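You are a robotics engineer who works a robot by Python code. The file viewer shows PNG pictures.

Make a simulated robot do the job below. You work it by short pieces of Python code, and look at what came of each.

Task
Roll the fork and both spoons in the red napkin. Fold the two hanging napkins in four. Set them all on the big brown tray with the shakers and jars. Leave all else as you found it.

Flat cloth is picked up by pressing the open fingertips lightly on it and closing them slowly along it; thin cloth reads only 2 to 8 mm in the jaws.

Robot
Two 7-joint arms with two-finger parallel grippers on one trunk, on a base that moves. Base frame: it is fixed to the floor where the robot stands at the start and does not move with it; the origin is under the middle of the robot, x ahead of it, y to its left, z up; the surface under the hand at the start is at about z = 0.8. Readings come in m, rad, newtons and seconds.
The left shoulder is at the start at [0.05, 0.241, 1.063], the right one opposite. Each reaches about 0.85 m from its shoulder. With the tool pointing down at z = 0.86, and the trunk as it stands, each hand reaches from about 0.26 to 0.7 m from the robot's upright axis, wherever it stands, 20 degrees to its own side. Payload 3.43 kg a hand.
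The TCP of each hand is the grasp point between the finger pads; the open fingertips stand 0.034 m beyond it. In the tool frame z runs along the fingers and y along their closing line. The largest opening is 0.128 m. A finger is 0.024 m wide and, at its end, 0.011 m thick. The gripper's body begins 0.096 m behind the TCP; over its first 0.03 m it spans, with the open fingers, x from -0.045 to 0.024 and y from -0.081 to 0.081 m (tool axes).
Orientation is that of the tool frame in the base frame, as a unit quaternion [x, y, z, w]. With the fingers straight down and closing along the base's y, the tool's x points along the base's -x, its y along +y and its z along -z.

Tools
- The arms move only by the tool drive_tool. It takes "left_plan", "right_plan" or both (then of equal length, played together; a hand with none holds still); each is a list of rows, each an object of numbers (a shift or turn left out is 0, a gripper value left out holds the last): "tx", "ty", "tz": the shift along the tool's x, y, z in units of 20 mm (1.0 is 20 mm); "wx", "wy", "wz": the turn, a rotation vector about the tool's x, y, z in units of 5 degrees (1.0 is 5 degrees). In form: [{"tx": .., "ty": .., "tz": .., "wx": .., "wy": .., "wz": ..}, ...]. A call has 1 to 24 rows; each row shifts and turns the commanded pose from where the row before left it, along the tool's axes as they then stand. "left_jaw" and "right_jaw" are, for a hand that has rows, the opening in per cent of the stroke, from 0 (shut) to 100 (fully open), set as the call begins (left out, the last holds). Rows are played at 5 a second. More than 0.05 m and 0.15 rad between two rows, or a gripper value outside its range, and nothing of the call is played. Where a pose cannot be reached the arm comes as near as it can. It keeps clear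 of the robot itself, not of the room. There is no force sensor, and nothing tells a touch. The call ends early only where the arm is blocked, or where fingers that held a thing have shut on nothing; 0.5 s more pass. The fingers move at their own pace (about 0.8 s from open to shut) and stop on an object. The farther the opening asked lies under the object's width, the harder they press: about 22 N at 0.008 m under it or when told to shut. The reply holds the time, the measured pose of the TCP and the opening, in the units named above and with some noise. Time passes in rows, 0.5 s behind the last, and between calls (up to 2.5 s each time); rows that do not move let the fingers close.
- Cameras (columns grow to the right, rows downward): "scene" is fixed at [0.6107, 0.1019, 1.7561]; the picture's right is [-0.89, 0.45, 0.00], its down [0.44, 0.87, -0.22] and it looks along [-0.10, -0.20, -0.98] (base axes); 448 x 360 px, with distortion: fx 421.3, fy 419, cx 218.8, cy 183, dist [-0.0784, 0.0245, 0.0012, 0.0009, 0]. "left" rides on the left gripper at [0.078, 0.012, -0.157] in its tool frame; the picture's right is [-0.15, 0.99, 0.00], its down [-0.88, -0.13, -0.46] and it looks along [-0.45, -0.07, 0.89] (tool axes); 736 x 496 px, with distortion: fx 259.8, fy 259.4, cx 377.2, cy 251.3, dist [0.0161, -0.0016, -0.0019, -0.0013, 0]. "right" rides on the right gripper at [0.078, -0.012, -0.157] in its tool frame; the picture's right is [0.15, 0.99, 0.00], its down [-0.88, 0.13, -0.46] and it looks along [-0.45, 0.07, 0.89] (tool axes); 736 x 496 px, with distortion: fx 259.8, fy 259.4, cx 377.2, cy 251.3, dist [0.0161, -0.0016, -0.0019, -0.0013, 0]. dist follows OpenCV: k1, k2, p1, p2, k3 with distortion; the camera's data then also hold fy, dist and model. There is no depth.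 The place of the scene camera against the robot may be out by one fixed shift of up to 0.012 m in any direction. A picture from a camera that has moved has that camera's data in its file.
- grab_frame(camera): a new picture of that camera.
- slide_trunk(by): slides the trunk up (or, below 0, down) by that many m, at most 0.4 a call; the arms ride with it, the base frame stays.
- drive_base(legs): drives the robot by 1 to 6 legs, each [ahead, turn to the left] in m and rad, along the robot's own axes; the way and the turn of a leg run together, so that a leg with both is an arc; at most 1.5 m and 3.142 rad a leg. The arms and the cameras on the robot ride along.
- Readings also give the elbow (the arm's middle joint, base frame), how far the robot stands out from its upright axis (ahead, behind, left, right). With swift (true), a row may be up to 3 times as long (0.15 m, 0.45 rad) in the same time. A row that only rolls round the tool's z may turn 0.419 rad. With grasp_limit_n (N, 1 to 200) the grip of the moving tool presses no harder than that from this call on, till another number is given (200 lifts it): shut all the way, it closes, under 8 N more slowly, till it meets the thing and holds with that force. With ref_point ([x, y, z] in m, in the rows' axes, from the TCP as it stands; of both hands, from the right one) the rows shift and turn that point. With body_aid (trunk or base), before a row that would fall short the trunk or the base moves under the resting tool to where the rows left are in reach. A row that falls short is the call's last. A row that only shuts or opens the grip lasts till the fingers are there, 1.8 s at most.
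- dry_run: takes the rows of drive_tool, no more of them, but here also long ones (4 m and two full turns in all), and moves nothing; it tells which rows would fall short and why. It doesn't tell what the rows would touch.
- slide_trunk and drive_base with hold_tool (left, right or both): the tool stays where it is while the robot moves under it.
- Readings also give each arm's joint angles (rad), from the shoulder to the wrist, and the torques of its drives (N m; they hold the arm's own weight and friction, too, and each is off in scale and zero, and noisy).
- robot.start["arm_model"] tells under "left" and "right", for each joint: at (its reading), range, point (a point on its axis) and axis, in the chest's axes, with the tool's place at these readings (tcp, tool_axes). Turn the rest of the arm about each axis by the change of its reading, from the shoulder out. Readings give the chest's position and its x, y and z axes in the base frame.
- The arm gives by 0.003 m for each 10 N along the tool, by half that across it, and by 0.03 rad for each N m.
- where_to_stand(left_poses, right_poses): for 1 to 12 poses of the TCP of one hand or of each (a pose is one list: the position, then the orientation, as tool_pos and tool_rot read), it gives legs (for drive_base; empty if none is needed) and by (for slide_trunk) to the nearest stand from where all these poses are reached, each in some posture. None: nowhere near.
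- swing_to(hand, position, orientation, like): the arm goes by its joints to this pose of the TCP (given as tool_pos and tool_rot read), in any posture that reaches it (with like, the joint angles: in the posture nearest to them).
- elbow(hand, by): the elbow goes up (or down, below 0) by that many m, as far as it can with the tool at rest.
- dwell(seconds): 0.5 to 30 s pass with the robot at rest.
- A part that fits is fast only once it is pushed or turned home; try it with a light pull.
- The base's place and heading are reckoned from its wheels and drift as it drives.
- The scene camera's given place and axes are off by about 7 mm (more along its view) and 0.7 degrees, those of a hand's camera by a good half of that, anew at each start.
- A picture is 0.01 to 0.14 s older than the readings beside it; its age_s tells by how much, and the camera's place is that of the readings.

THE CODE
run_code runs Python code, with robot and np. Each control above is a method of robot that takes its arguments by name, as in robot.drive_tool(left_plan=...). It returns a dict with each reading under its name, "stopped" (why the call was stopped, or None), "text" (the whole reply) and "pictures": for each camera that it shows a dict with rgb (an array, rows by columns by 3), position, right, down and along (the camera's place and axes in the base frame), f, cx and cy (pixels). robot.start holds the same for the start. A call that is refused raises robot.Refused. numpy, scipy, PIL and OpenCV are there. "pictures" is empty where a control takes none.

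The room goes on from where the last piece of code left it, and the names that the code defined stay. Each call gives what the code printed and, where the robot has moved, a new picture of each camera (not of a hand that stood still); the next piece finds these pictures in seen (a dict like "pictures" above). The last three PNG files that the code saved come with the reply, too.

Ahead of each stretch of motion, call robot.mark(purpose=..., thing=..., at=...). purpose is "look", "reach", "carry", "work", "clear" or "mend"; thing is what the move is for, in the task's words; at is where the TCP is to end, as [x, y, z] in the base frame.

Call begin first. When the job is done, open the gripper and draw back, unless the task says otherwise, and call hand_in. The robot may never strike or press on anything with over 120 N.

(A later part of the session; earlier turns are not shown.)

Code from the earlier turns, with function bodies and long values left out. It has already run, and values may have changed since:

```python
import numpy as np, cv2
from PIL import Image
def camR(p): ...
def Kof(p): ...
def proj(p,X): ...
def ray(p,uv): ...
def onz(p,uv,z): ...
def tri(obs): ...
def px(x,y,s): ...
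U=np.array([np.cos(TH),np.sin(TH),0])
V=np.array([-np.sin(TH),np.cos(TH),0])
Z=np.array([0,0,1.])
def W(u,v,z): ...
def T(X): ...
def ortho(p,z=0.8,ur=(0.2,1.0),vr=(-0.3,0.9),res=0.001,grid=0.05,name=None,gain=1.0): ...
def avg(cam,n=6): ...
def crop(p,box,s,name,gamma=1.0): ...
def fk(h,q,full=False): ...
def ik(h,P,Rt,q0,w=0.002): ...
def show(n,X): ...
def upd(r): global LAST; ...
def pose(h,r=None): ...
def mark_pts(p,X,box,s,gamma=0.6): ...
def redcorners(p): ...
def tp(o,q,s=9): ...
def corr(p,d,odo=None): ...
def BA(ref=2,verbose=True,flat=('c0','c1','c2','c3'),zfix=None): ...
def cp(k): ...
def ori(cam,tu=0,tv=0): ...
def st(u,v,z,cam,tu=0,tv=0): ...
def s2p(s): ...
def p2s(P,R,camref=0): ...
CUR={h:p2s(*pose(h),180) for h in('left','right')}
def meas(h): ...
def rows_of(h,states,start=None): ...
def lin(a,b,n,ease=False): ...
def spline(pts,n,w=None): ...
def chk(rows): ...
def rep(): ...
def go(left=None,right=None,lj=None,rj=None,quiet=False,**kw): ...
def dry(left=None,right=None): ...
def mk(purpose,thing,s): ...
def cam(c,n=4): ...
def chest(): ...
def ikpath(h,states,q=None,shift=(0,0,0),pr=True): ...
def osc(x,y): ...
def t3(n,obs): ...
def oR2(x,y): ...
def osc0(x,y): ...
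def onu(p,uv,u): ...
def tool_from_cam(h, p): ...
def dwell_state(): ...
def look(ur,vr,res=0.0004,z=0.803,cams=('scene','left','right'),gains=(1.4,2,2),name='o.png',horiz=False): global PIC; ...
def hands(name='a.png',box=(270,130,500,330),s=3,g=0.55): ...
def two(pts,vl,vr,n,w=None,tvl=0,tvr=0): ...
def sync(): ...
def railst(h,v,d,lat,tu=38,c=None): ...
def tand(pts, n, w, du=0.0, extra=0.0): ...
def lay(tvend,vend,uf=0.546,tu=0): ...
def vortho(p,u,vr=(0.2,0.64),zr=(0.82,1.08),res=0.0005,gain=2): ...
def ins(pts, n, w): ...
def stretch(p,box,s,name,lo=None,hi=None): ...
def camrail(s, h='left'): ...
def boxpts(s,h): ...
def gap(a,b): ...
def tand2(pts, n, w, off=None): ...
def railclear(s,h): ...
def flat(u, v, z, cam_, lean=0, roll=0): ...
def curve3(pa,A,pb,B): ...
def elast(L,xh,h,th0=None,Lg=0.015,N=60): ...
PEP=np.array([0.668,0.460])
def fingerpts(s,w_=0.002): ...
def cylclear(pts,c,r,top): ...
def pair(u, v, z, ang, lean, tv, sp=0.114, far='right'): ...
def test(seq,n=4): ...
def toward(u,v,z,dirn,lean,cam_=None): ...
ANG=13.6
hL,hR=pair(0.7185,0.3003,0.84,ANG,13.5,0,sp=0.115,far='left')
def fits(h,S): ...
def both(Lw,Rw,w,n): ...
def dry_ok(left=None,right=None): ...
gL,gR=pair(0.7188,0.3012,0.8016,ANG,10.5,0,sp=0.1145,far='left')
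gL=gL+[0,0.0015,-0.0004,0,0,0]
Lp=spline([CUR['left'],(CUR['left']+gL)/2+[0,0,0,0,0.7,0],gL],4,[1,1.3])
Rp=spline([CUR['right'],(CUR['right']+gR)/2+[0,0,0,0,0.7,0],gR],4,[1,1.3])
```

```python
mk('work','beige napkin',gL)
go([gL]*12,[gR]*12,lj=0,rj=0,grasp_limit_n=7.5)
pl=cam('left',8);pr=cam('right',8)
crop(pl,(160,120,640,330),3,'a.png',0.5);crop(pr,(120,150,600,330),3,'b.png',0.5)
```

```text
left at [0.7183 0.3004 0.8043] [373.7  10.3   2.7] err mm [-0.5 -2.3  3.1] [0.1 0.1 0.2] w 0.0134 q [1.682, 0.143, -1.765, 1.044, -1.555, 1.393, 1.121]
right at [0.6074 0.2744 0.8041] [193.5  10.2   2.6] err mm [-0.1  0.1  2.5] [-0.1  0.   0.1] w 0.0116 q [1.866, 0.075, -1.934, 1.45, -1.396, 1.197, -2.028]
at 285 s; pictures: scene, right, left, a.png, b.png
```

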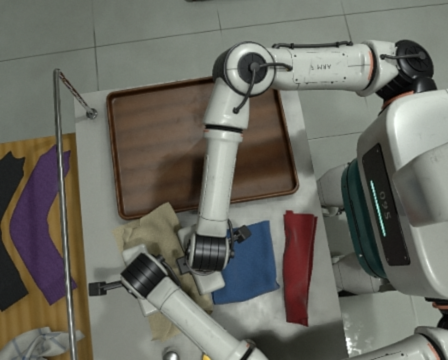

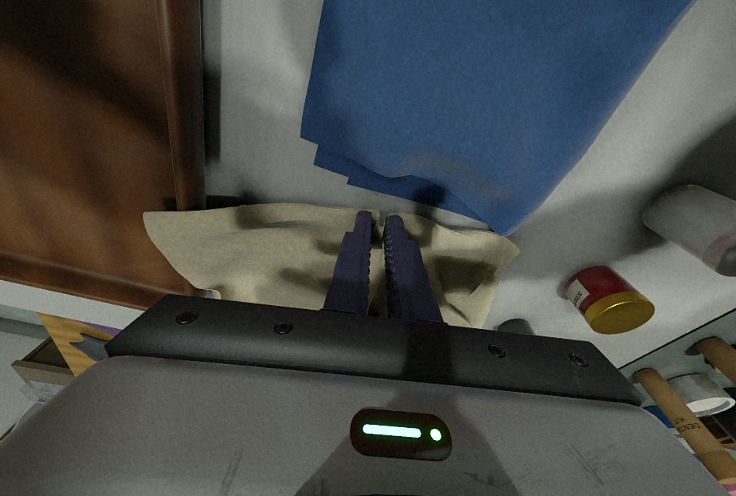

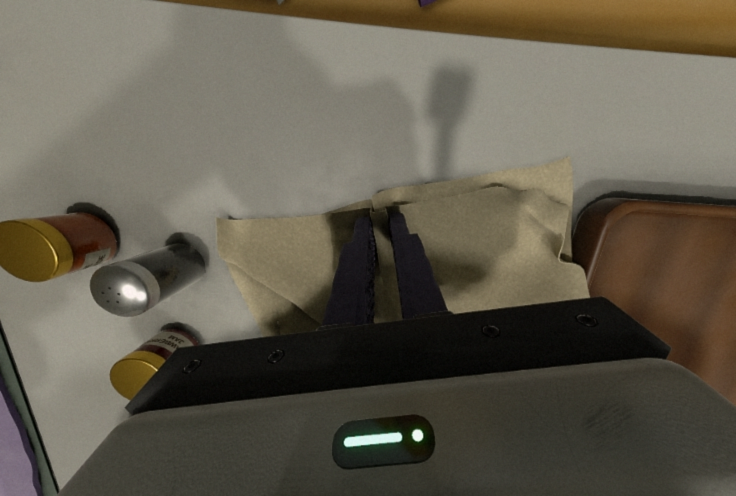

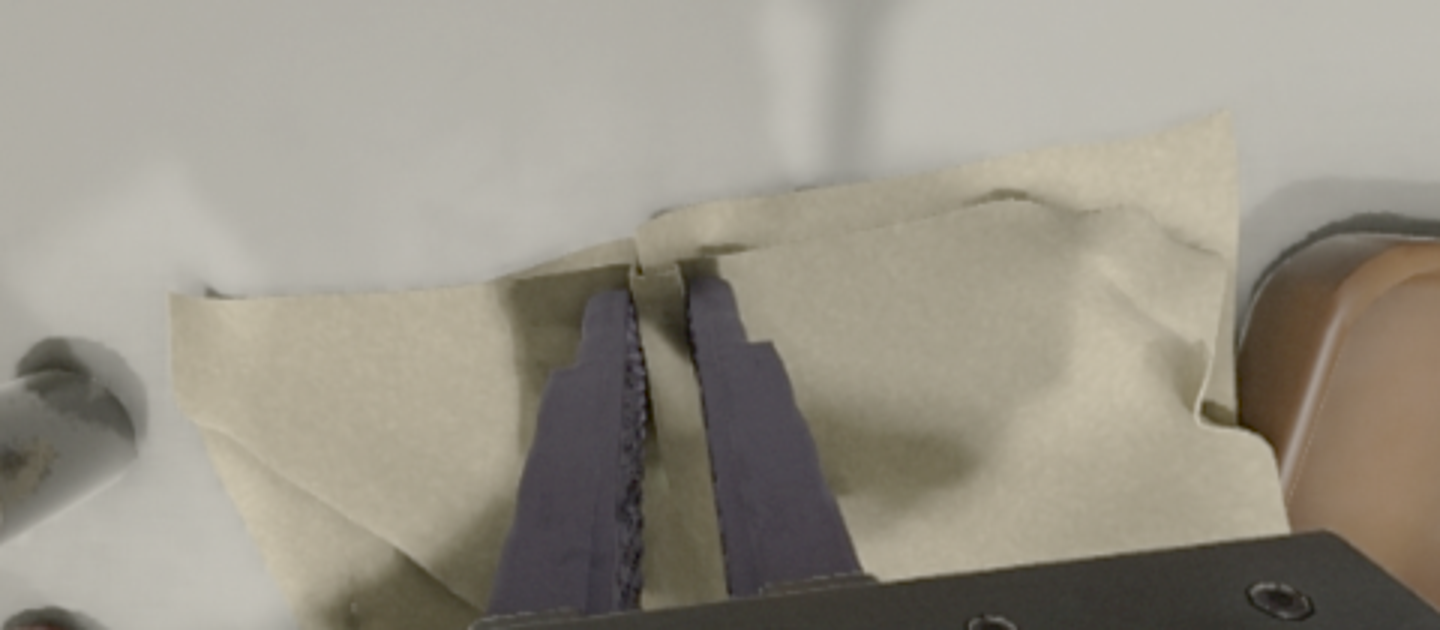

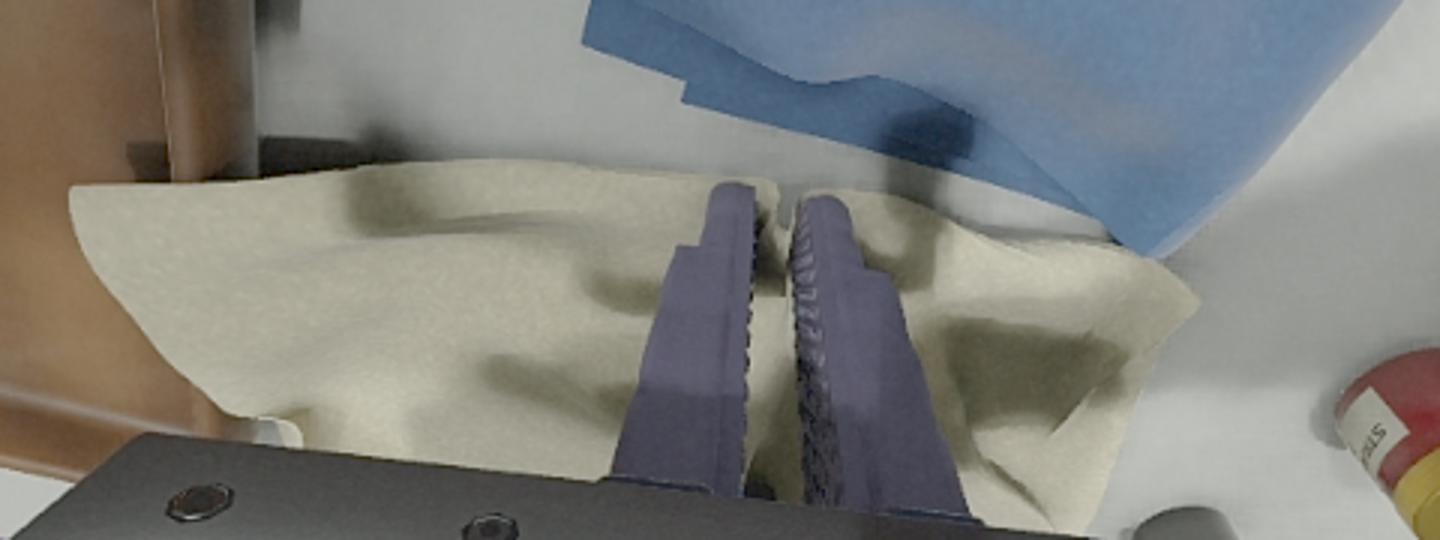

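```python
go([gL]*2,[gR]*2,lj=0,rj=0,grasp_limit_n=200)
u1=pair(0.7175,0.301,0.84,ANG,14,0,sp=0.1145,far='left')
Lp=lin(gL,u1[0],4);Rp=lin(gR,u1[1],4)
print([round(float(camrail(s)),3) for s in Lp])
go(Lp,Rp)
pl=cam('left',8);pr=cam('right',8)
crop(pl,(260,130,520,330),5,'a.png',0.5);crop(pr,(220,150,540,330),4,'b.png',0.5)
```

```text
left at [0.7184 0.3005 0.8043] [373.8  10.4   2.4] err mm [-0.4 -2.2  3.1] [ 0.2  0.2 -0. ] w 0.0121 q [1.682, 0.147, -1.763, 1.045, -1.553, 1.389, 1.119]
right at [0.607  0.2745 0.8042] [193.5  10.5   2.4] err mm [-0.5  0.2  2.6] [-0.1  0.3 -0. ] w 0.0077 q [1.868, 0.073, -1.934, 1.454, -1.4, 1.197, -2.021]
[0.019, 0.02, 0.021, 0.023]
left at [0.7177 0.2995 0.8419] [373.7  13.7   3.5] err mm [ 0.2 -1.5  1.9] [0.1 0.1 0.2] w 0.0119 q [1.754, 0.169, -1.752, 1.129, -1.571, 1.417, 1.18]
right at [0.6051 0.2739 0.8407] [193.4  13.2   3.5] err mm [-1.1 -0.1  0.7] [-0.2 -0.4  0.2] w 0.003 q [1.939, 0.108, -1.899, 1.527, -1.405, 1.215, -1.981]
at 287 s; pictures: scene, right, left, a.png, b.png
```

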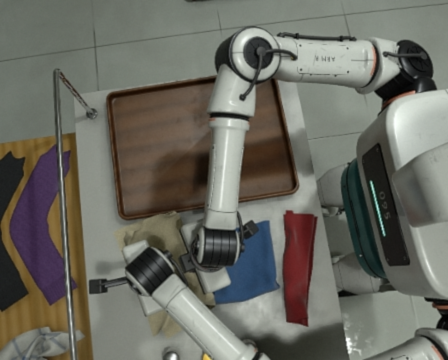

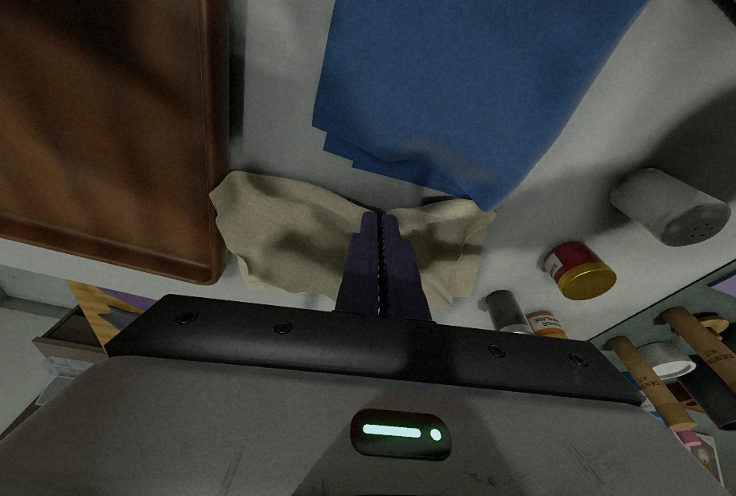

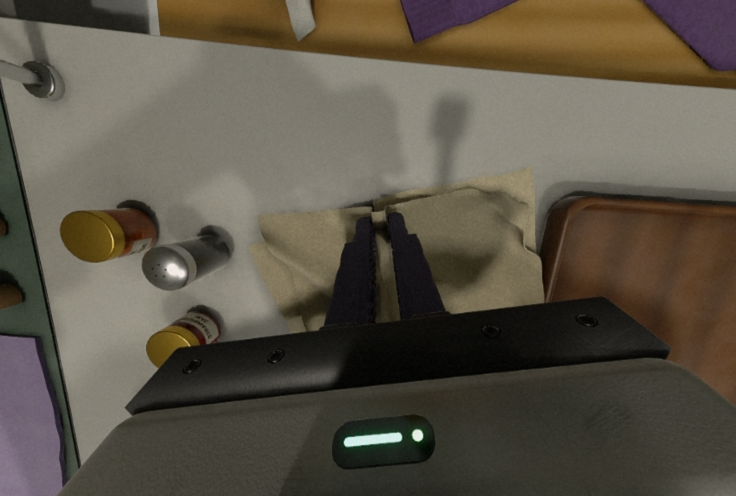

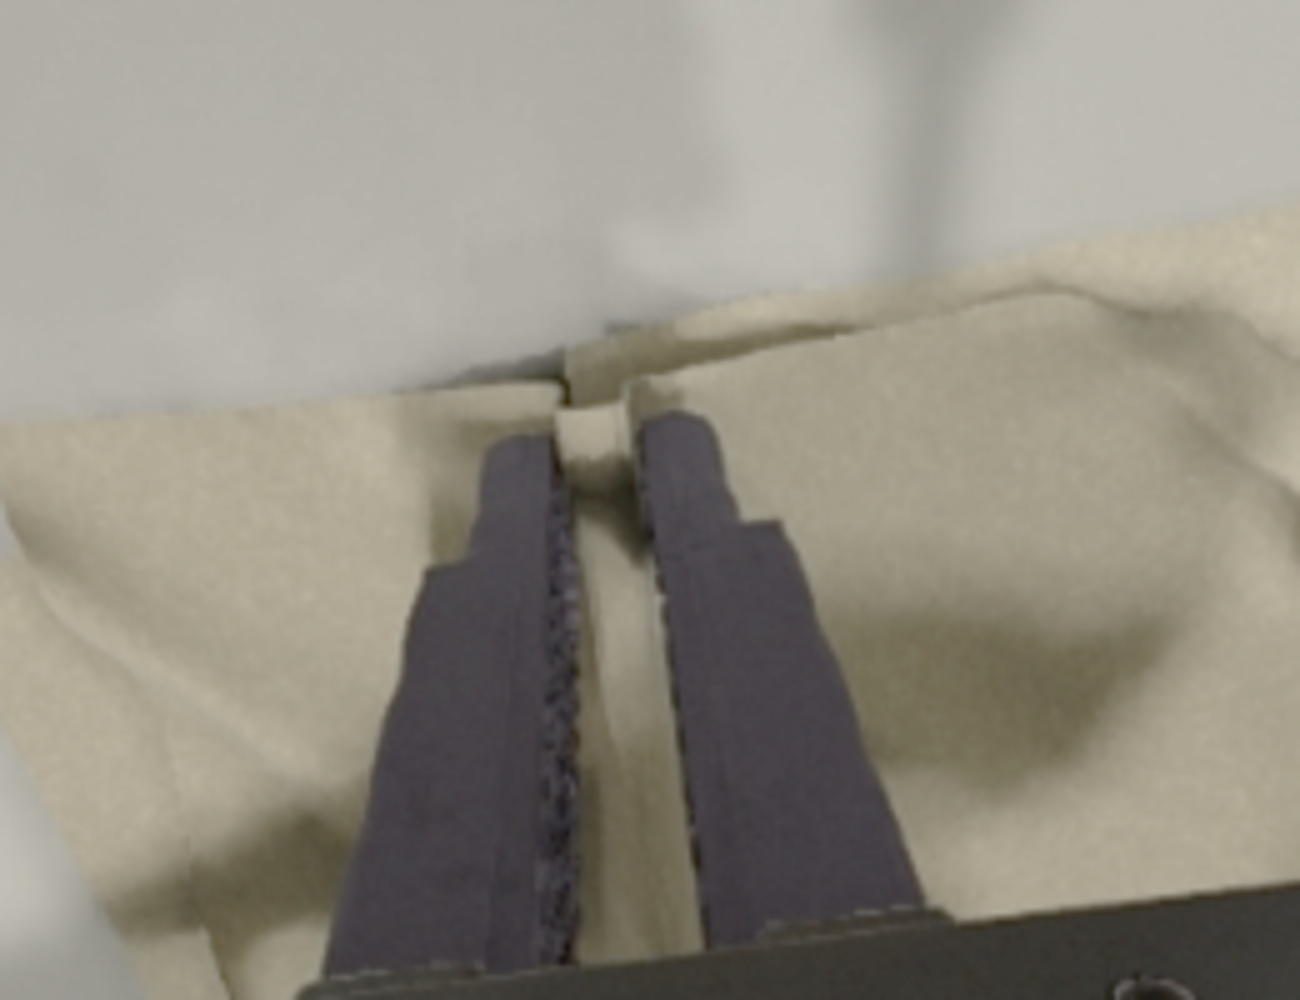

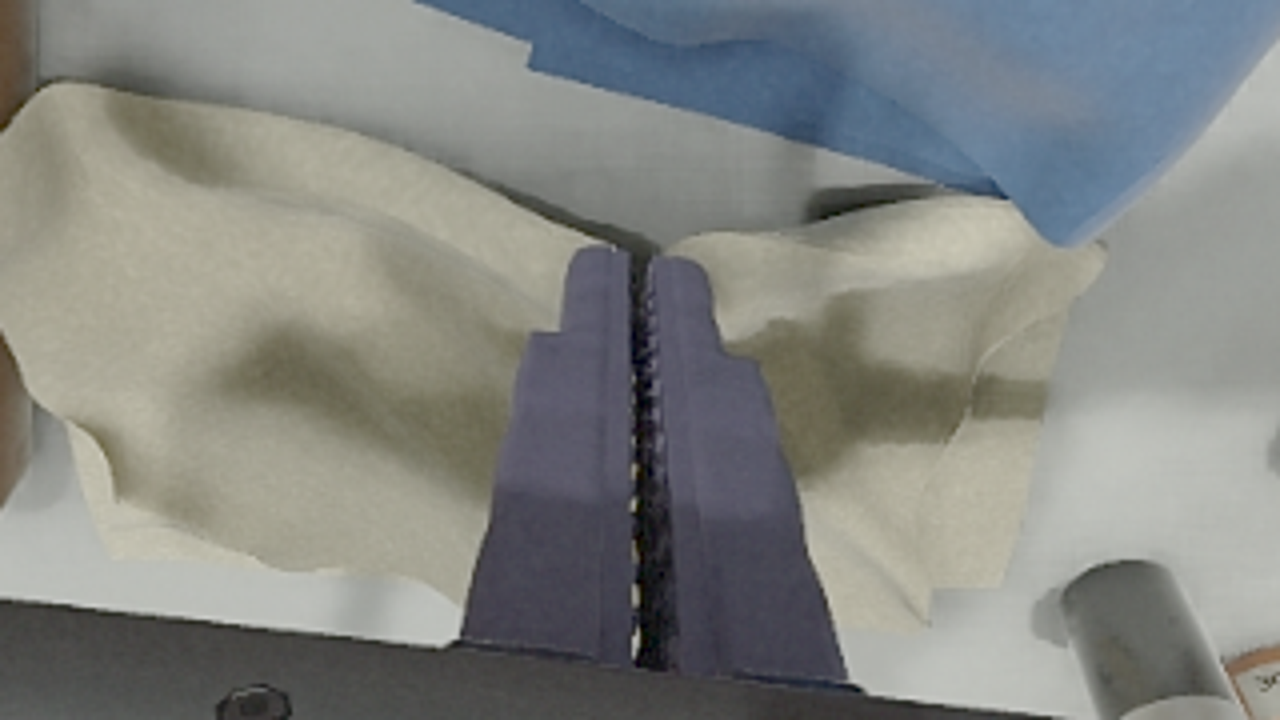

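```python
n_=np.array([-np.sin(np.radians(ANG)),np.cos(np.radians(ANG))])
s1=pair(0.7165,0.3015,0.826,ANG,14,-22,sp=0.1145,far='left')[0]
Lp=lin(CUR['left'],s1,4)
print([round(float(camrail(s)),3) for s in Lp],[round(float(gap(s,CUR['right'])),3) for s in Lp],fingerpts(s1,0.036)[:,2].min());assert dry_ok(left=Lp)
mk('mend','beige napkin',s1)
go(left=[CUR['left']]+Lp,lj=36)
pl=cam('left',8);pr=cam('right',8)
crop(pl,(260,130,520,330),5,'a.png',0.5);crop(pr,(220,150,540,330),4,'b.png',0.5)
```

```text
[0.028, 0.033, 0.037, 0.042] [0.015, 0.019, 0.018, 0.011] 0.8125923344932323
every row is in reach
left at [0.7165 0.3003 0.8285] [373.6  18.8 -18. ] err mm [ 0.  -1.2  2.5] [-0.   0.   0.1] w 0.0359 q [1.632, 0.496, -1.641, 1.415, -1.562, 1.091, 1.087]
right at [0.6052 0.2737 0.8405] [193.3  13.3   3.3] err mm [-1.  -0.4  0.5] [-0.3 -0.3  0.1] w 0.003 q [1.939, 0.108, -1.899, 1.525, -1.405, 1.215, -1.981]
at 289 s; pictures: scene, left, a.png, b.png
```

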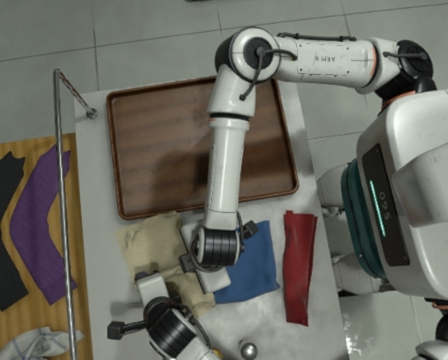

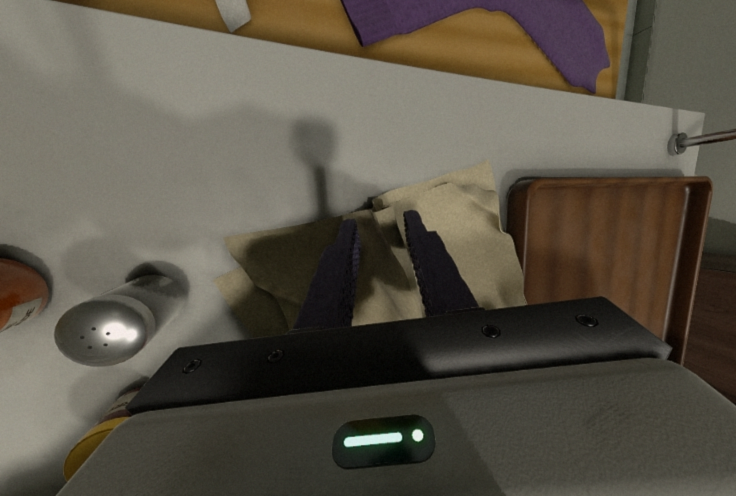

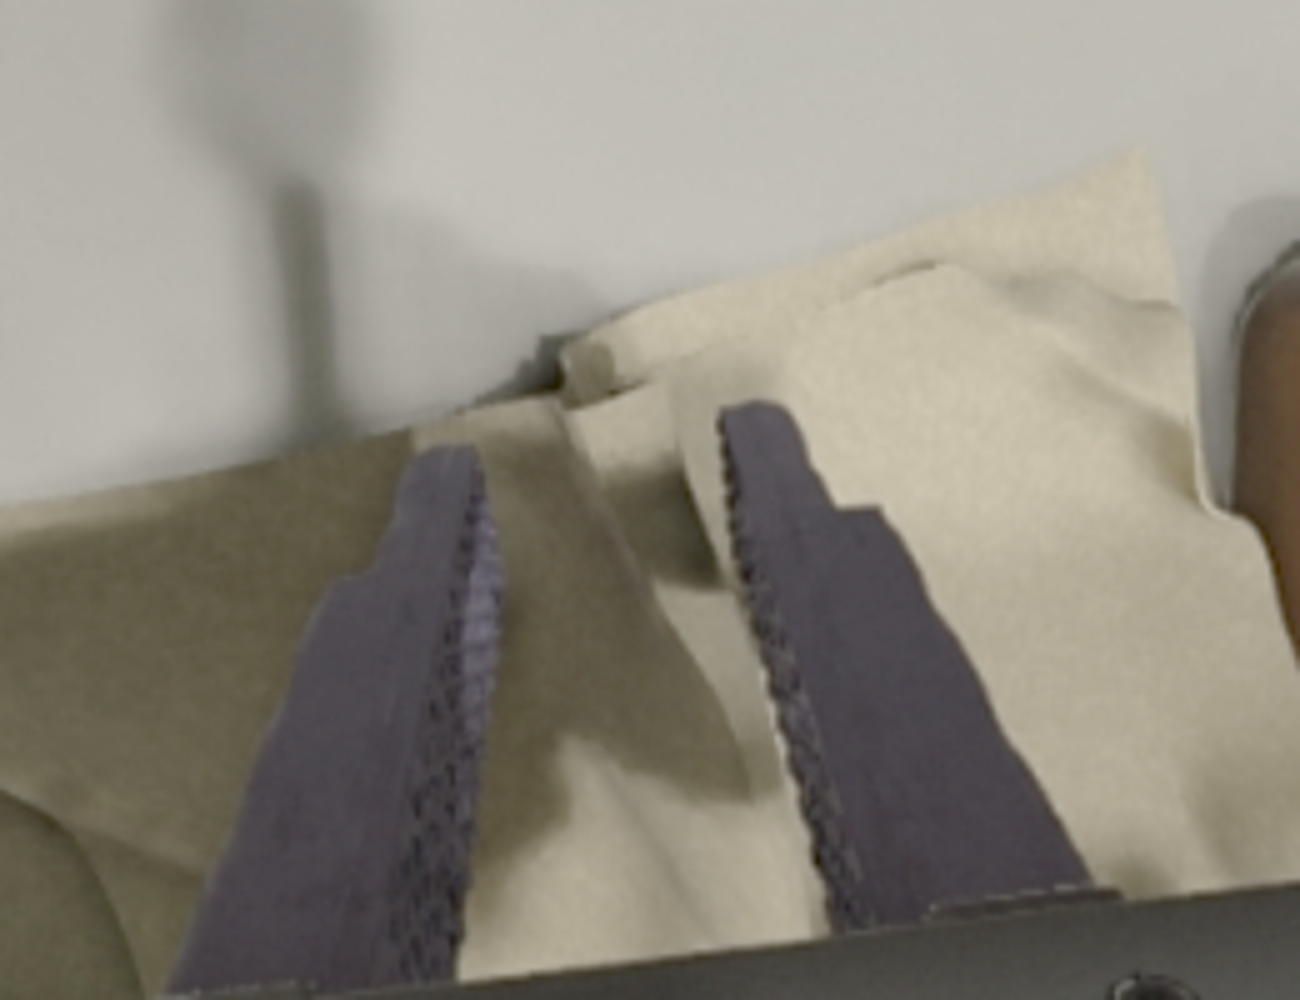

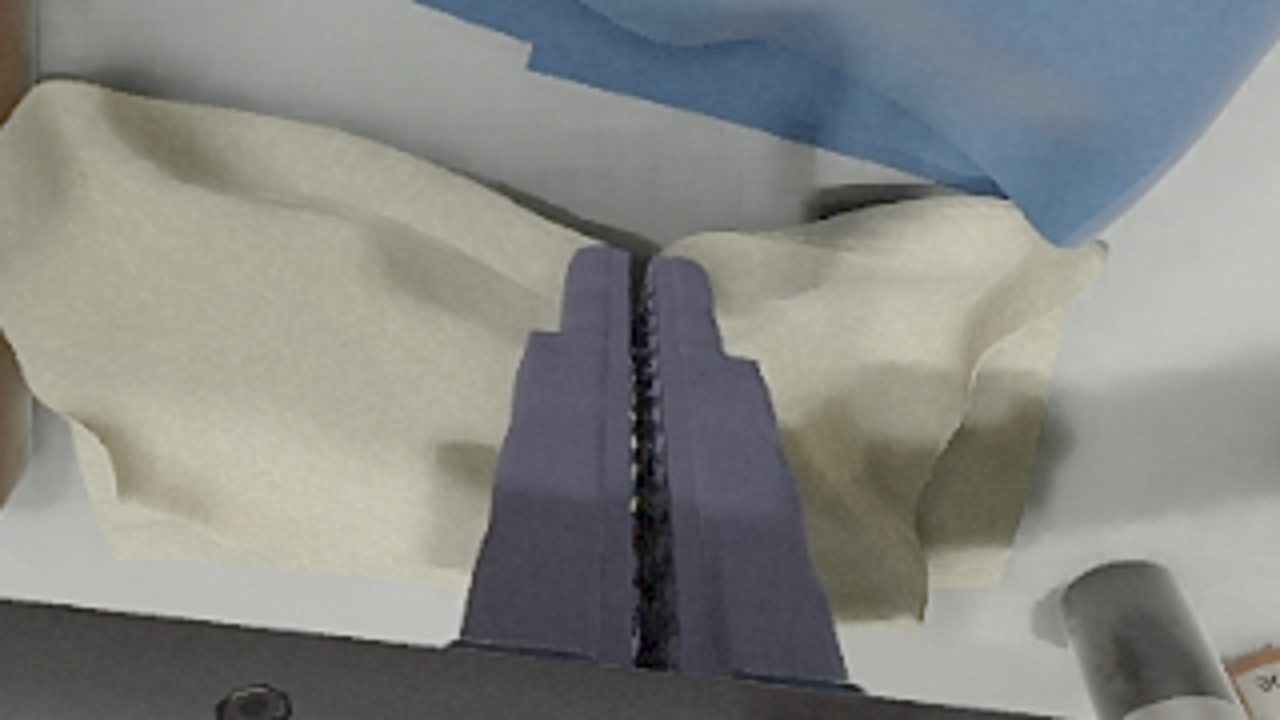

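```python
s2=s1+[0.0005,0,-0.0095,0,0,0]
print(fingerpts(s2+[0,0,0.002,0,0,0],0.036)[:,2].min(),gap(s2,CUR['right']));assert dry_ok(left=[s2])
go(left=lin(s1,s2,2),quiet=True)
go(left=[s2]*3,lj=0,grasp_limit_n=200)
pl=cam('left',8);pr=cam('right',8)
crop(pl,(200,130,540,330),4,'a.png',0.5);crop(pr,(220,150,540,330),4,'b.png',0.5)
```

```text
0.8050923344932324 0.011445628435606215
every row is in reach
left at [0.7175 0.2996 0.8182] [373.6  18.8 -18. ] err mm [ 0.5 -1.9  1.7] [-0.   0.   0.1] w 0.0031 q [1.614, 0.49, -1.648, 1.41, -1.574, 1.075, 1.087]
right at [0.6053 0.2737 0.8405] [193.3  13.3   3.3] err mm [-0.9 -0.4  0.5] [-0.3 -0.3  0.1] w 0.003 q [1.939, 0.108, -1.899, 1.525, -1.405, 1.215, -1.981]
at 294 s; pictures: scene, left, a.png, b.png
```

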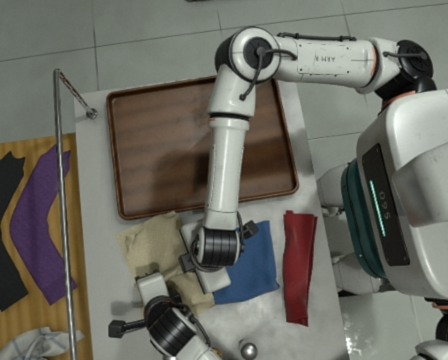

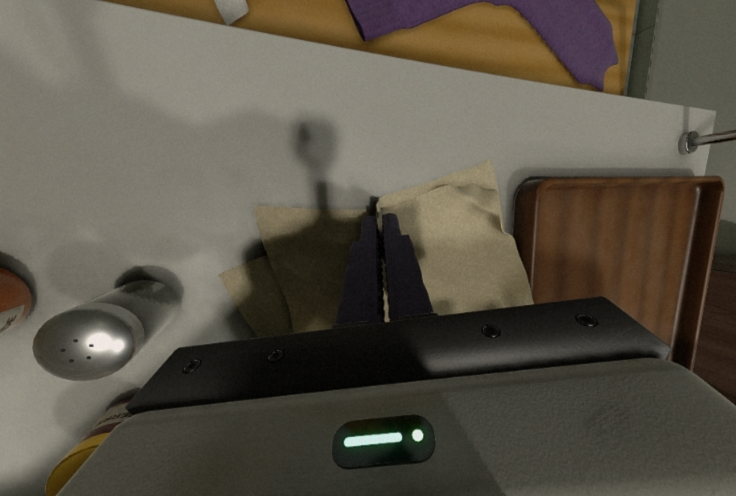

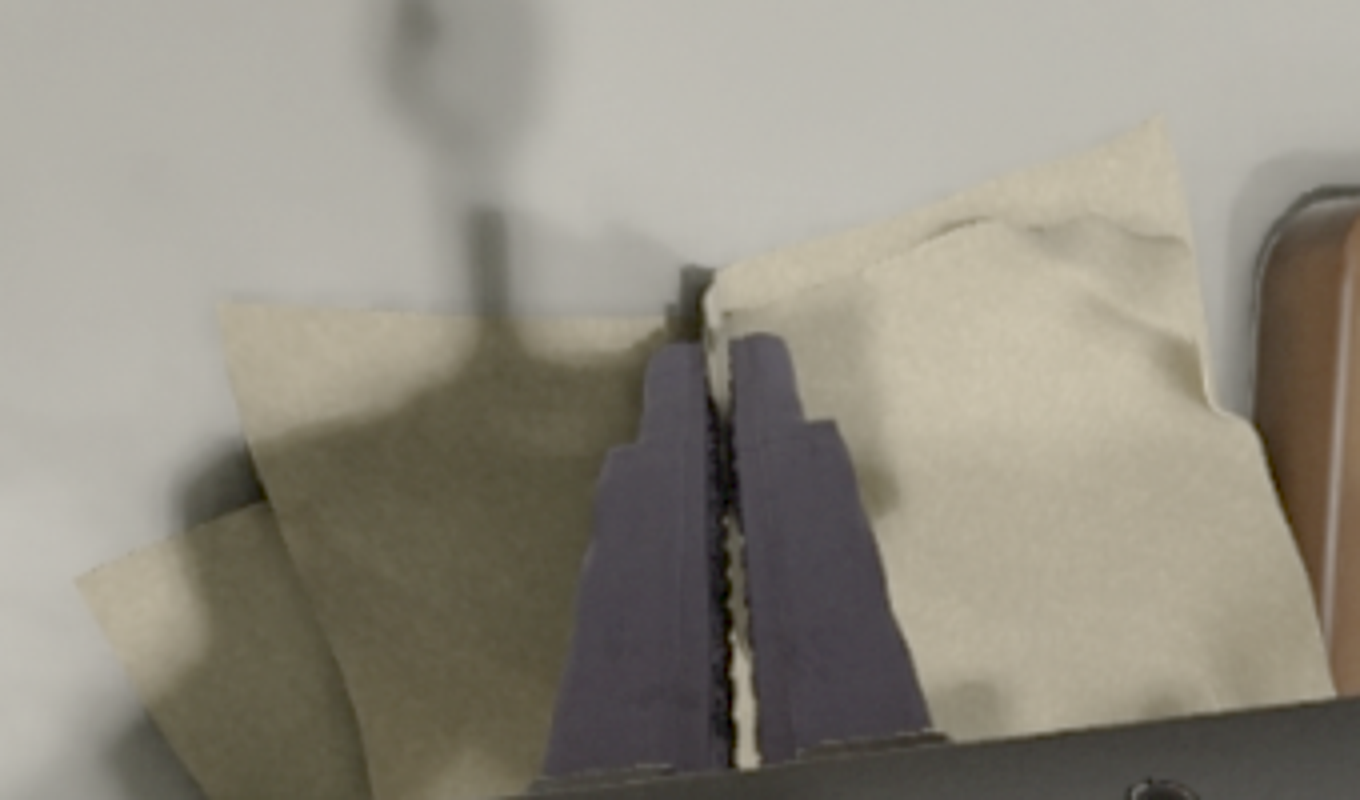

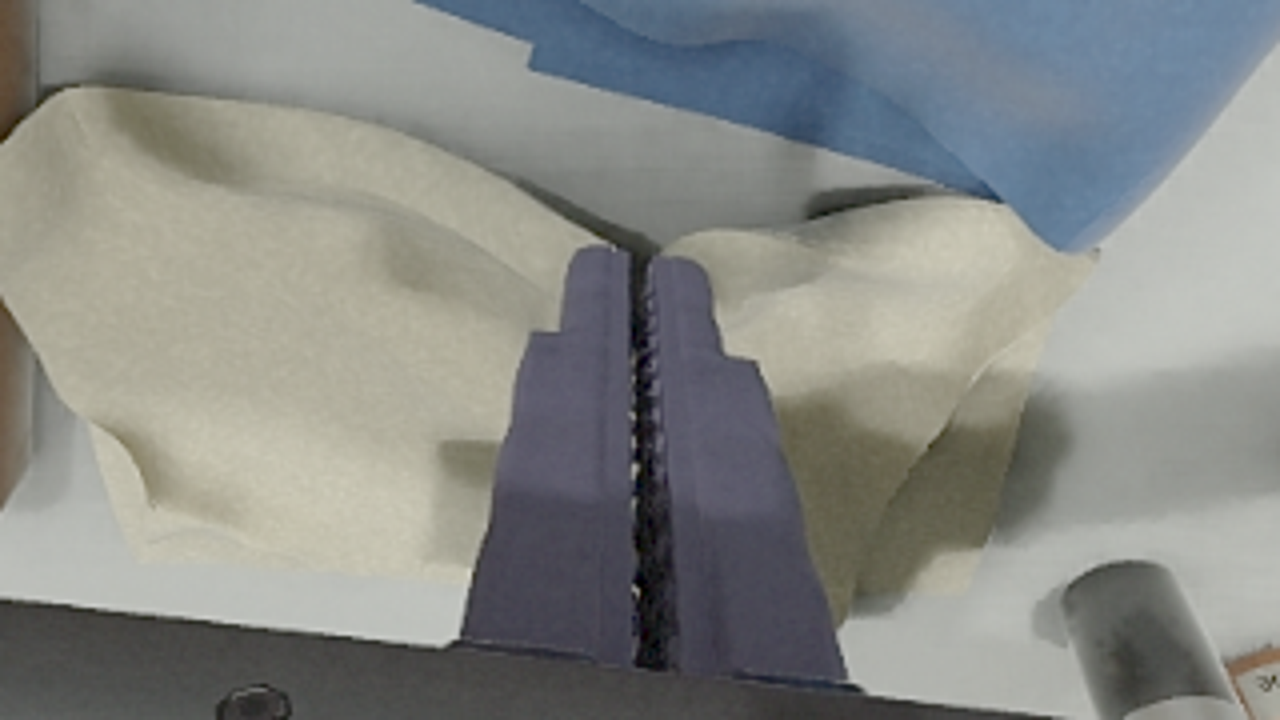

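```python
ps=cam('scene',8)
for nm,q in(('outer-left',(218,302)),('inner-left',(76,580)),('inner-right',(1163,112)),('outer-right',(1190,243))):
    print(nm,[np.round(T(onz(pl,tp((200,130),q,4),z)),3) for z in(0.803,0.81,0.82)])
t3('inner-left',[(pl,tp((200,130),(76,580),4)),(pr,tp((220,150),(970,592),4))])
Image.fromarray(np.hstack([ortho(p,z=0.803,ur=(0.54,0.8),vr=(0.1,0.46),res=0.0006,grid=0.02,gain=g) for p,g in((ps,1.3),(pl,2),(pr,2))])).save('o.png')
```

```text
outer-left [array([0.735, 0.391, 0.803]), array([0.734, 0.39 , 0.81 ]), array([0.734, 0.389, 0.82 ])]
inner-left [array([0.687, 0.417, 0.803]), array([0.688, 0.416, 0.81 ]), array([0.69 , 0.413, 0.82 ])]
inner-right [array([0.776, 0.187, 0.803]), array([0.774, 0.193, 0.81 ]), array([0.772, 0.202, 0.82 ])]
outer-right [array([0.746, 0.177, 0.803]), array([0.746, 0.183, 0.81 ]), array([0.745, 0.193, 0.82 ])]
inner-left [0.6864 0.4177 0.8009] [0.0001, 0.0001]
at 294 s; pictures: o.png
```

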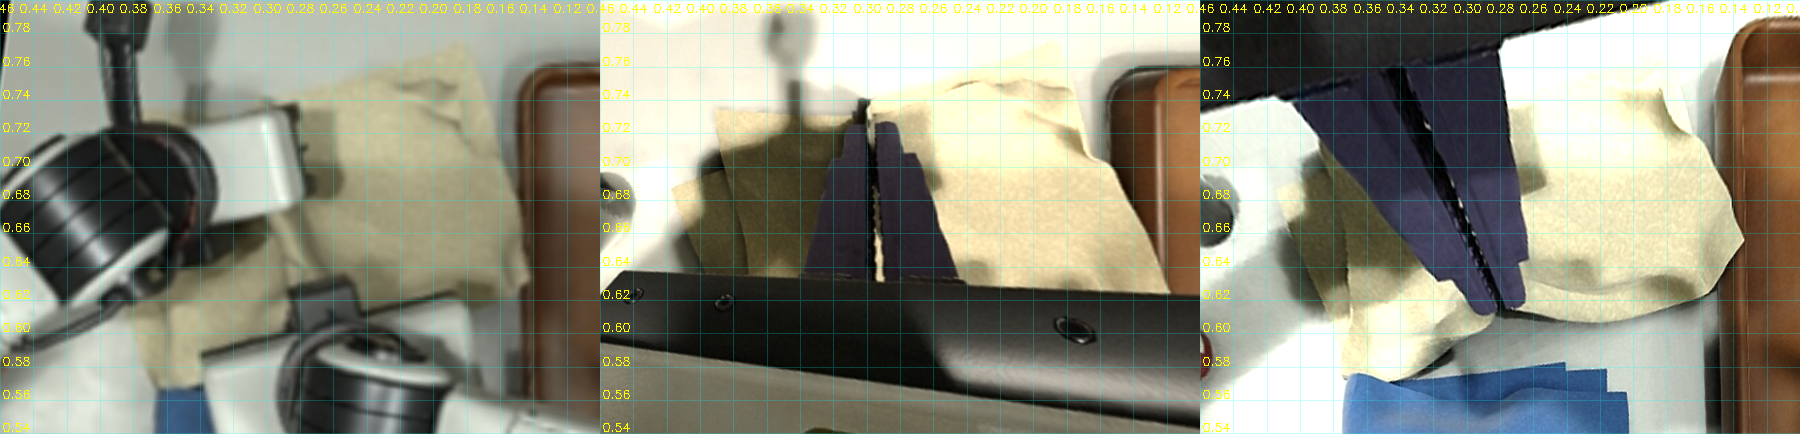

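```python
a=np.radians(ANG);dd=np.array([np.cos(a),np.sin(a)]);nn=np.array([-np.sin(a),np.cos(a)])
def dn(d,n,z,cam_,lean=0,roll=0):
    p=d*dd+n*nn;t=lean*dd+roll*nn;return st(p[0],p[1],z,cam_,t[0],t[1])
def todn(X): return np.round([X[:2]@dd,X[:2]@nn,X[2]],4)
print(todn(CUR['left']),todn(CUR['right']))
L0,R0=CUR['left'].copy(),CUR['right'].copy()
l1=dn(0.768,0.130,0.818,373.6,14,-20);l2=dn(0.772,0.150,0.868,373.6,16,-16);l3=dn(0.782,0.195,0.85,373.6,16,-4)
r1=R0+[0,0,-0.018,0,0,0]
Lp=[L0,l1]+spline([l1,l2,l3],7,[1.2,1]);Rp=[R0]*3+lin(R0,r1,5)+[r1]
print([round(float(camrail(s)),3) for s in Lp],[round(float(gap(a_,b_)),3) for a_,b_ in zip(Lp,Rp)],min(cylclear(fingerpts(s,0.034),PEP,0.017,0.877) for s in Lp))
assert dry_ok(Lp,Rp)
mk('mend','beige napkin',l3)
go(Lp,Rp,lj=34)
pl=cam('left',8);pr=cam('right',8);ps=cam('scene',8)
crop(pl,(260,130,600,330),4,'a.png',0.5);crop(pr,(200,150,560,330),4,'b.png',0.5)
def dnortho(p,z=0.803,dr=(0.6,0.84),nr=(-0.06,0.30),res=0.0005,gain=1.5):
    ds=np.arange(dr[1],dr[0],-res);ns=np.arange(nr[1],nr[0],-res);D,N=np.meshgrid(ds,ns,indexing='ij')
    u=D*dd[0]+N*nn[0];v=D*dd[1]+N*nn[1];X=u[...,None]*U+v[...,None]*V+z*Z;uv=proj(p,X).astype(np.float32)
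    im=np.clip(cv2.remap(p['rgb'],uv[...,0],uv[...,1],cv2.INTER_CUBIC)*float(gain),0,255).astype(np.uint8);ov=im.copy()
    G=lambda r:np.arange(np.ceil(r[0]/.02),r[1]/.02+1e-6)*.02
    for g in G(dr): y=int(round((dr[1]-g)/res));cv2.line(ov,(0,y),(im.shape[1],y),(0,255,255),1)
    for g in G(nr): x=int(round((nr[1]-g)/res));cv2.line(ov,(x,0),(x,im.shape[0]),(0,255,255),1)
    im=cv2.addWeighted(im,0.8,ov,0.2,0)
    for g in G(dr): cv2.putText(im,'%.2f'%g,(2,int((dr[1]-g)/res)-2),0,0.4,(255,0,0),1)
    for g in G(nr): cv2.putText(im,'%.2f'%g,(int((nr[1]-g)/res)-14,12),0,0.4,(255,0,0),1)
    return im
Image.fromarray(np.vstack([dnortho(ps,gain=1.3),dnortho(pl,gain=1.8),dnortho(pr,gain=1.8)])).save('o.png')
```

```text
[0.7678 0.1244 0.8165] [0.6537 0.1238 0.84  ]
[0.045, 0.044, 0.042, 0.047, 0.053, 0.055, 0.054, 0.049, 0.039] [0.011, 0.01, 0.017, 0.018, 0.022, 0.022, 0.024, 0.03, 0.035] 0.03954930396800574
every row is in reach
left at [0.7141 0.3721 0.8516] [373.5  16.7  -0.2] err mm [-0.1 -1.4  1.6] [-0.1  0.2 -0.1] w 0.0341 q [1.785, 0.449, -1.754, 1.377, -1.592, 1.337, 1.145]
right at [0.6055 0.2738 0.8229] [193.3  13.3   3.3] err mm [-0.7 -0.3  0.9] [-0.3 -0.3  0.1] w 0.003 q [1.915, 0.105, -1.918, 1.531, -1.431, 1.19, -1.965]
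at 297 s; pictures: scene, right, left, a.png, b.png, o.png
```

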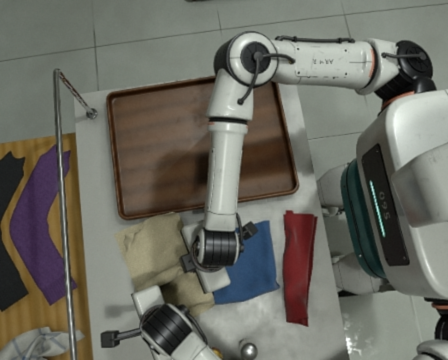

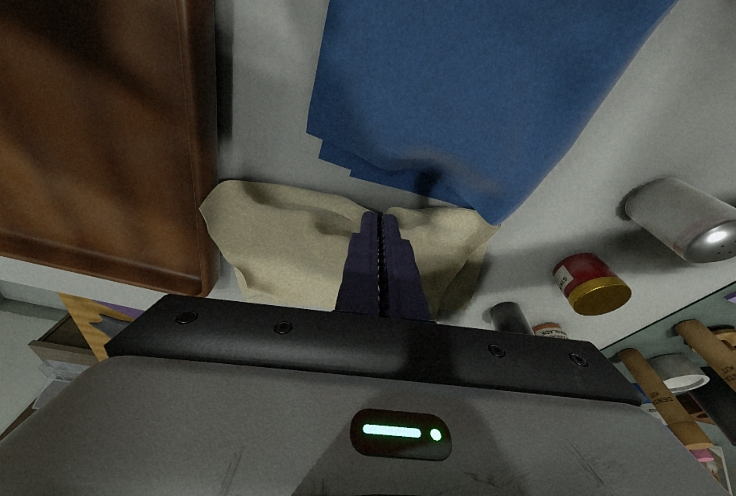

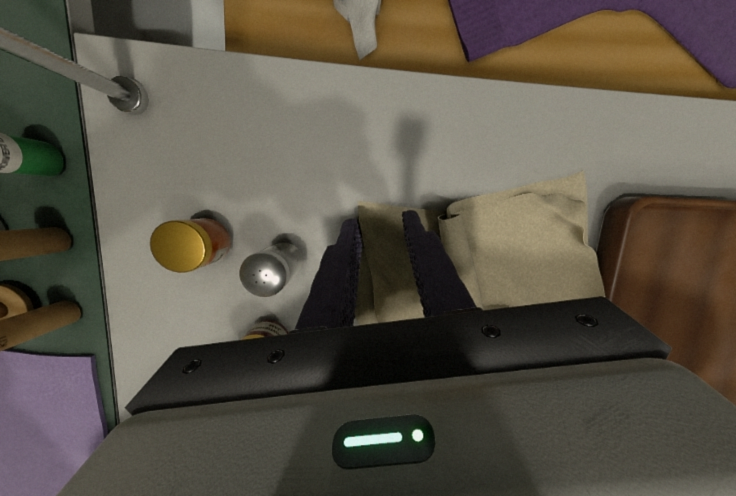

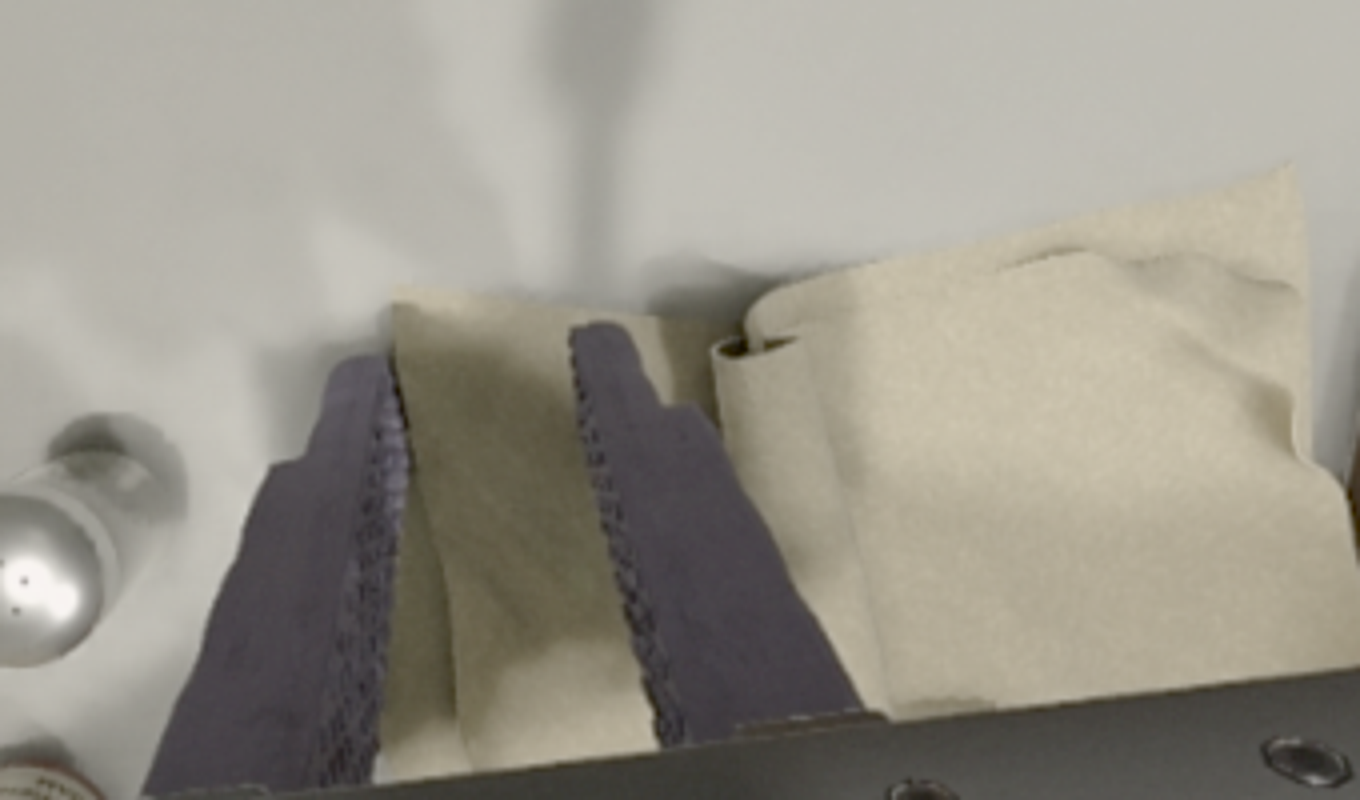

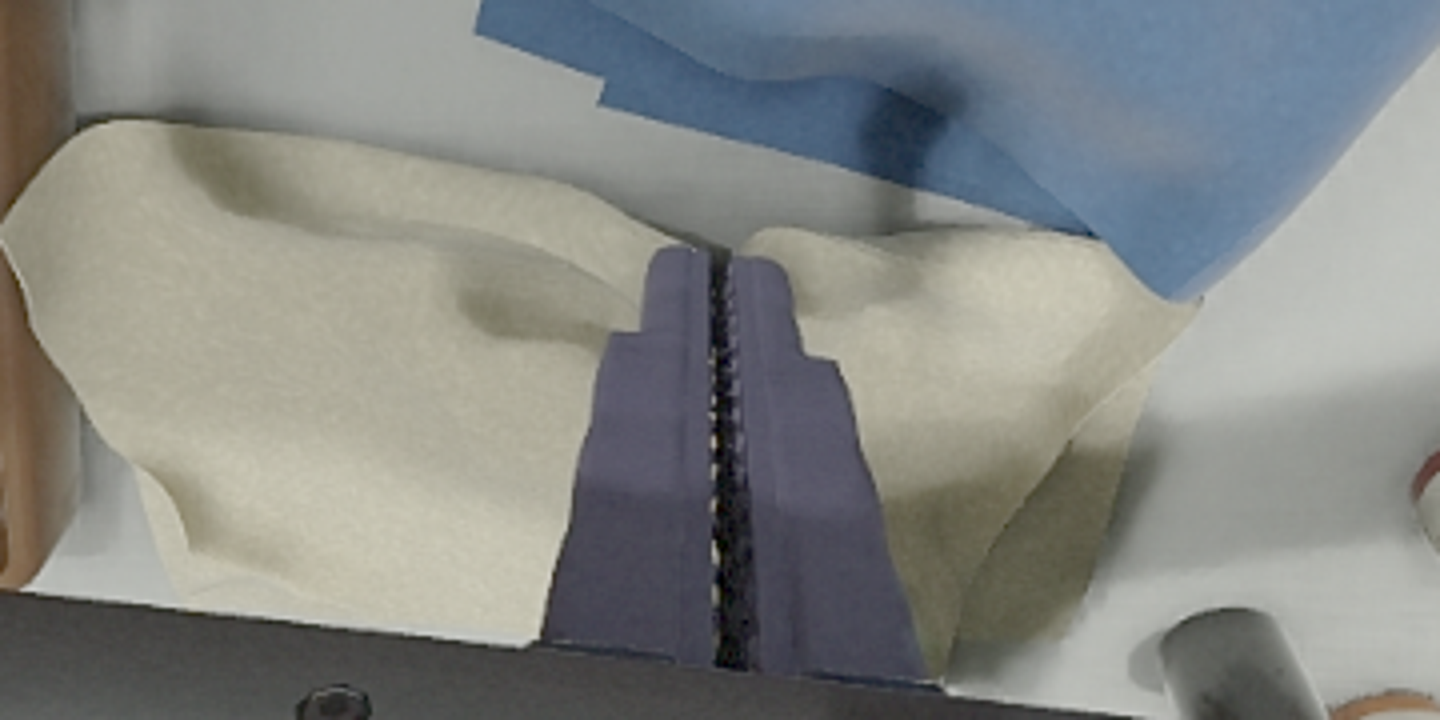

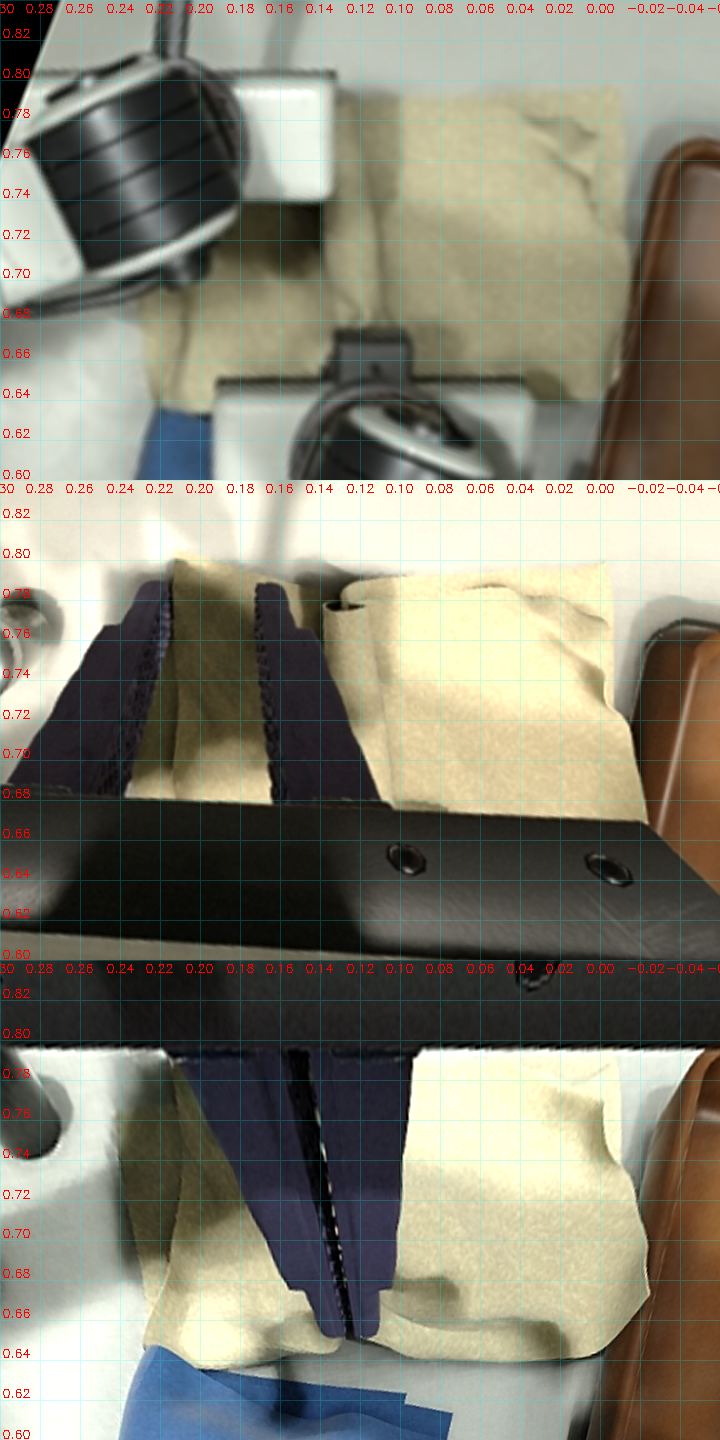

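```python
p0=dn(0.797,0.199,0.8014,373.6,16,0);p1=dn(0.791,0.214,0.8014,373.6,16,0);p2=dn(0.784,0.228,0.8014,373.6,16,0)
La=spline([CUR['left'],p0+[0,0,0.015,0,0,0],p0],5,[1.3,1]);Lb=spline([p0,p1,p2],5,[1,1])
print([round(float(camrail(s)),3) for s in La+Lb],min(cylclear(fingerpts(s,0.002),PEP,0.017,0.877) for s in La+Lb))
assert dry_ok(left=La+Lb)
mk('mend','beige napkin',p2)
go(left=La,lj=0)
go(left=Lb)
pl=cam('left',8);pr=cam('right',8)
crop(pl,(260,130,620,330),4,'a.png',0.5)
Image.fromarray(np.vstack([dnortho(pl,gain=1.8),dnortho(pr,gain=1.8)])).save('o.png')
```

```text
[0.028, 0.024, 0.024, 0.027, 0.028, 0.031, 0.035, 0.039, 0.043, 0.047] 0.018222285850564207
every row is in reach
left at [0.7281 0.3796 0.8052] [373.3  15.7   3.6] err mm [ 0.3 -1.2  3.8] [-0.3  0.2 -0.2] w 0.0 q [1.712, 0.377, -1.801, 1.269, -1.644, 1.311, 1.129]
right at [0.6052 0.2738 0.8232] [193.3  13.4   3.4] err mm [-1.1 -0.3  1.2] [-0.3 -0.2  0.1] w 0.003 q [1.915, 0.105, -1.918, 1.531, -1.431, 1.19, -1.965]
left at [0.709  0.4041 0.8053] [373.3  15.9   3.5] err mm [ 0.6 -1.9  3.9] [-0.3  0.3 -0.3] w 0.0 q [1.73, 0.487, -1.81, 1.408, -1.665, 1.307, 1.161]
right at [0.6053 0.2738 0.8229] [193.3  13.2   3.5] err mm [-0.9 -0.3  0.9] [-0.3 -0.4  0.2] w 0.003 q [1.913, 0.105, -1.918, 1.531, -1.431, 1.19, -1.965]
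at 300 s; pictures: scene, left, a.png, o.png
```

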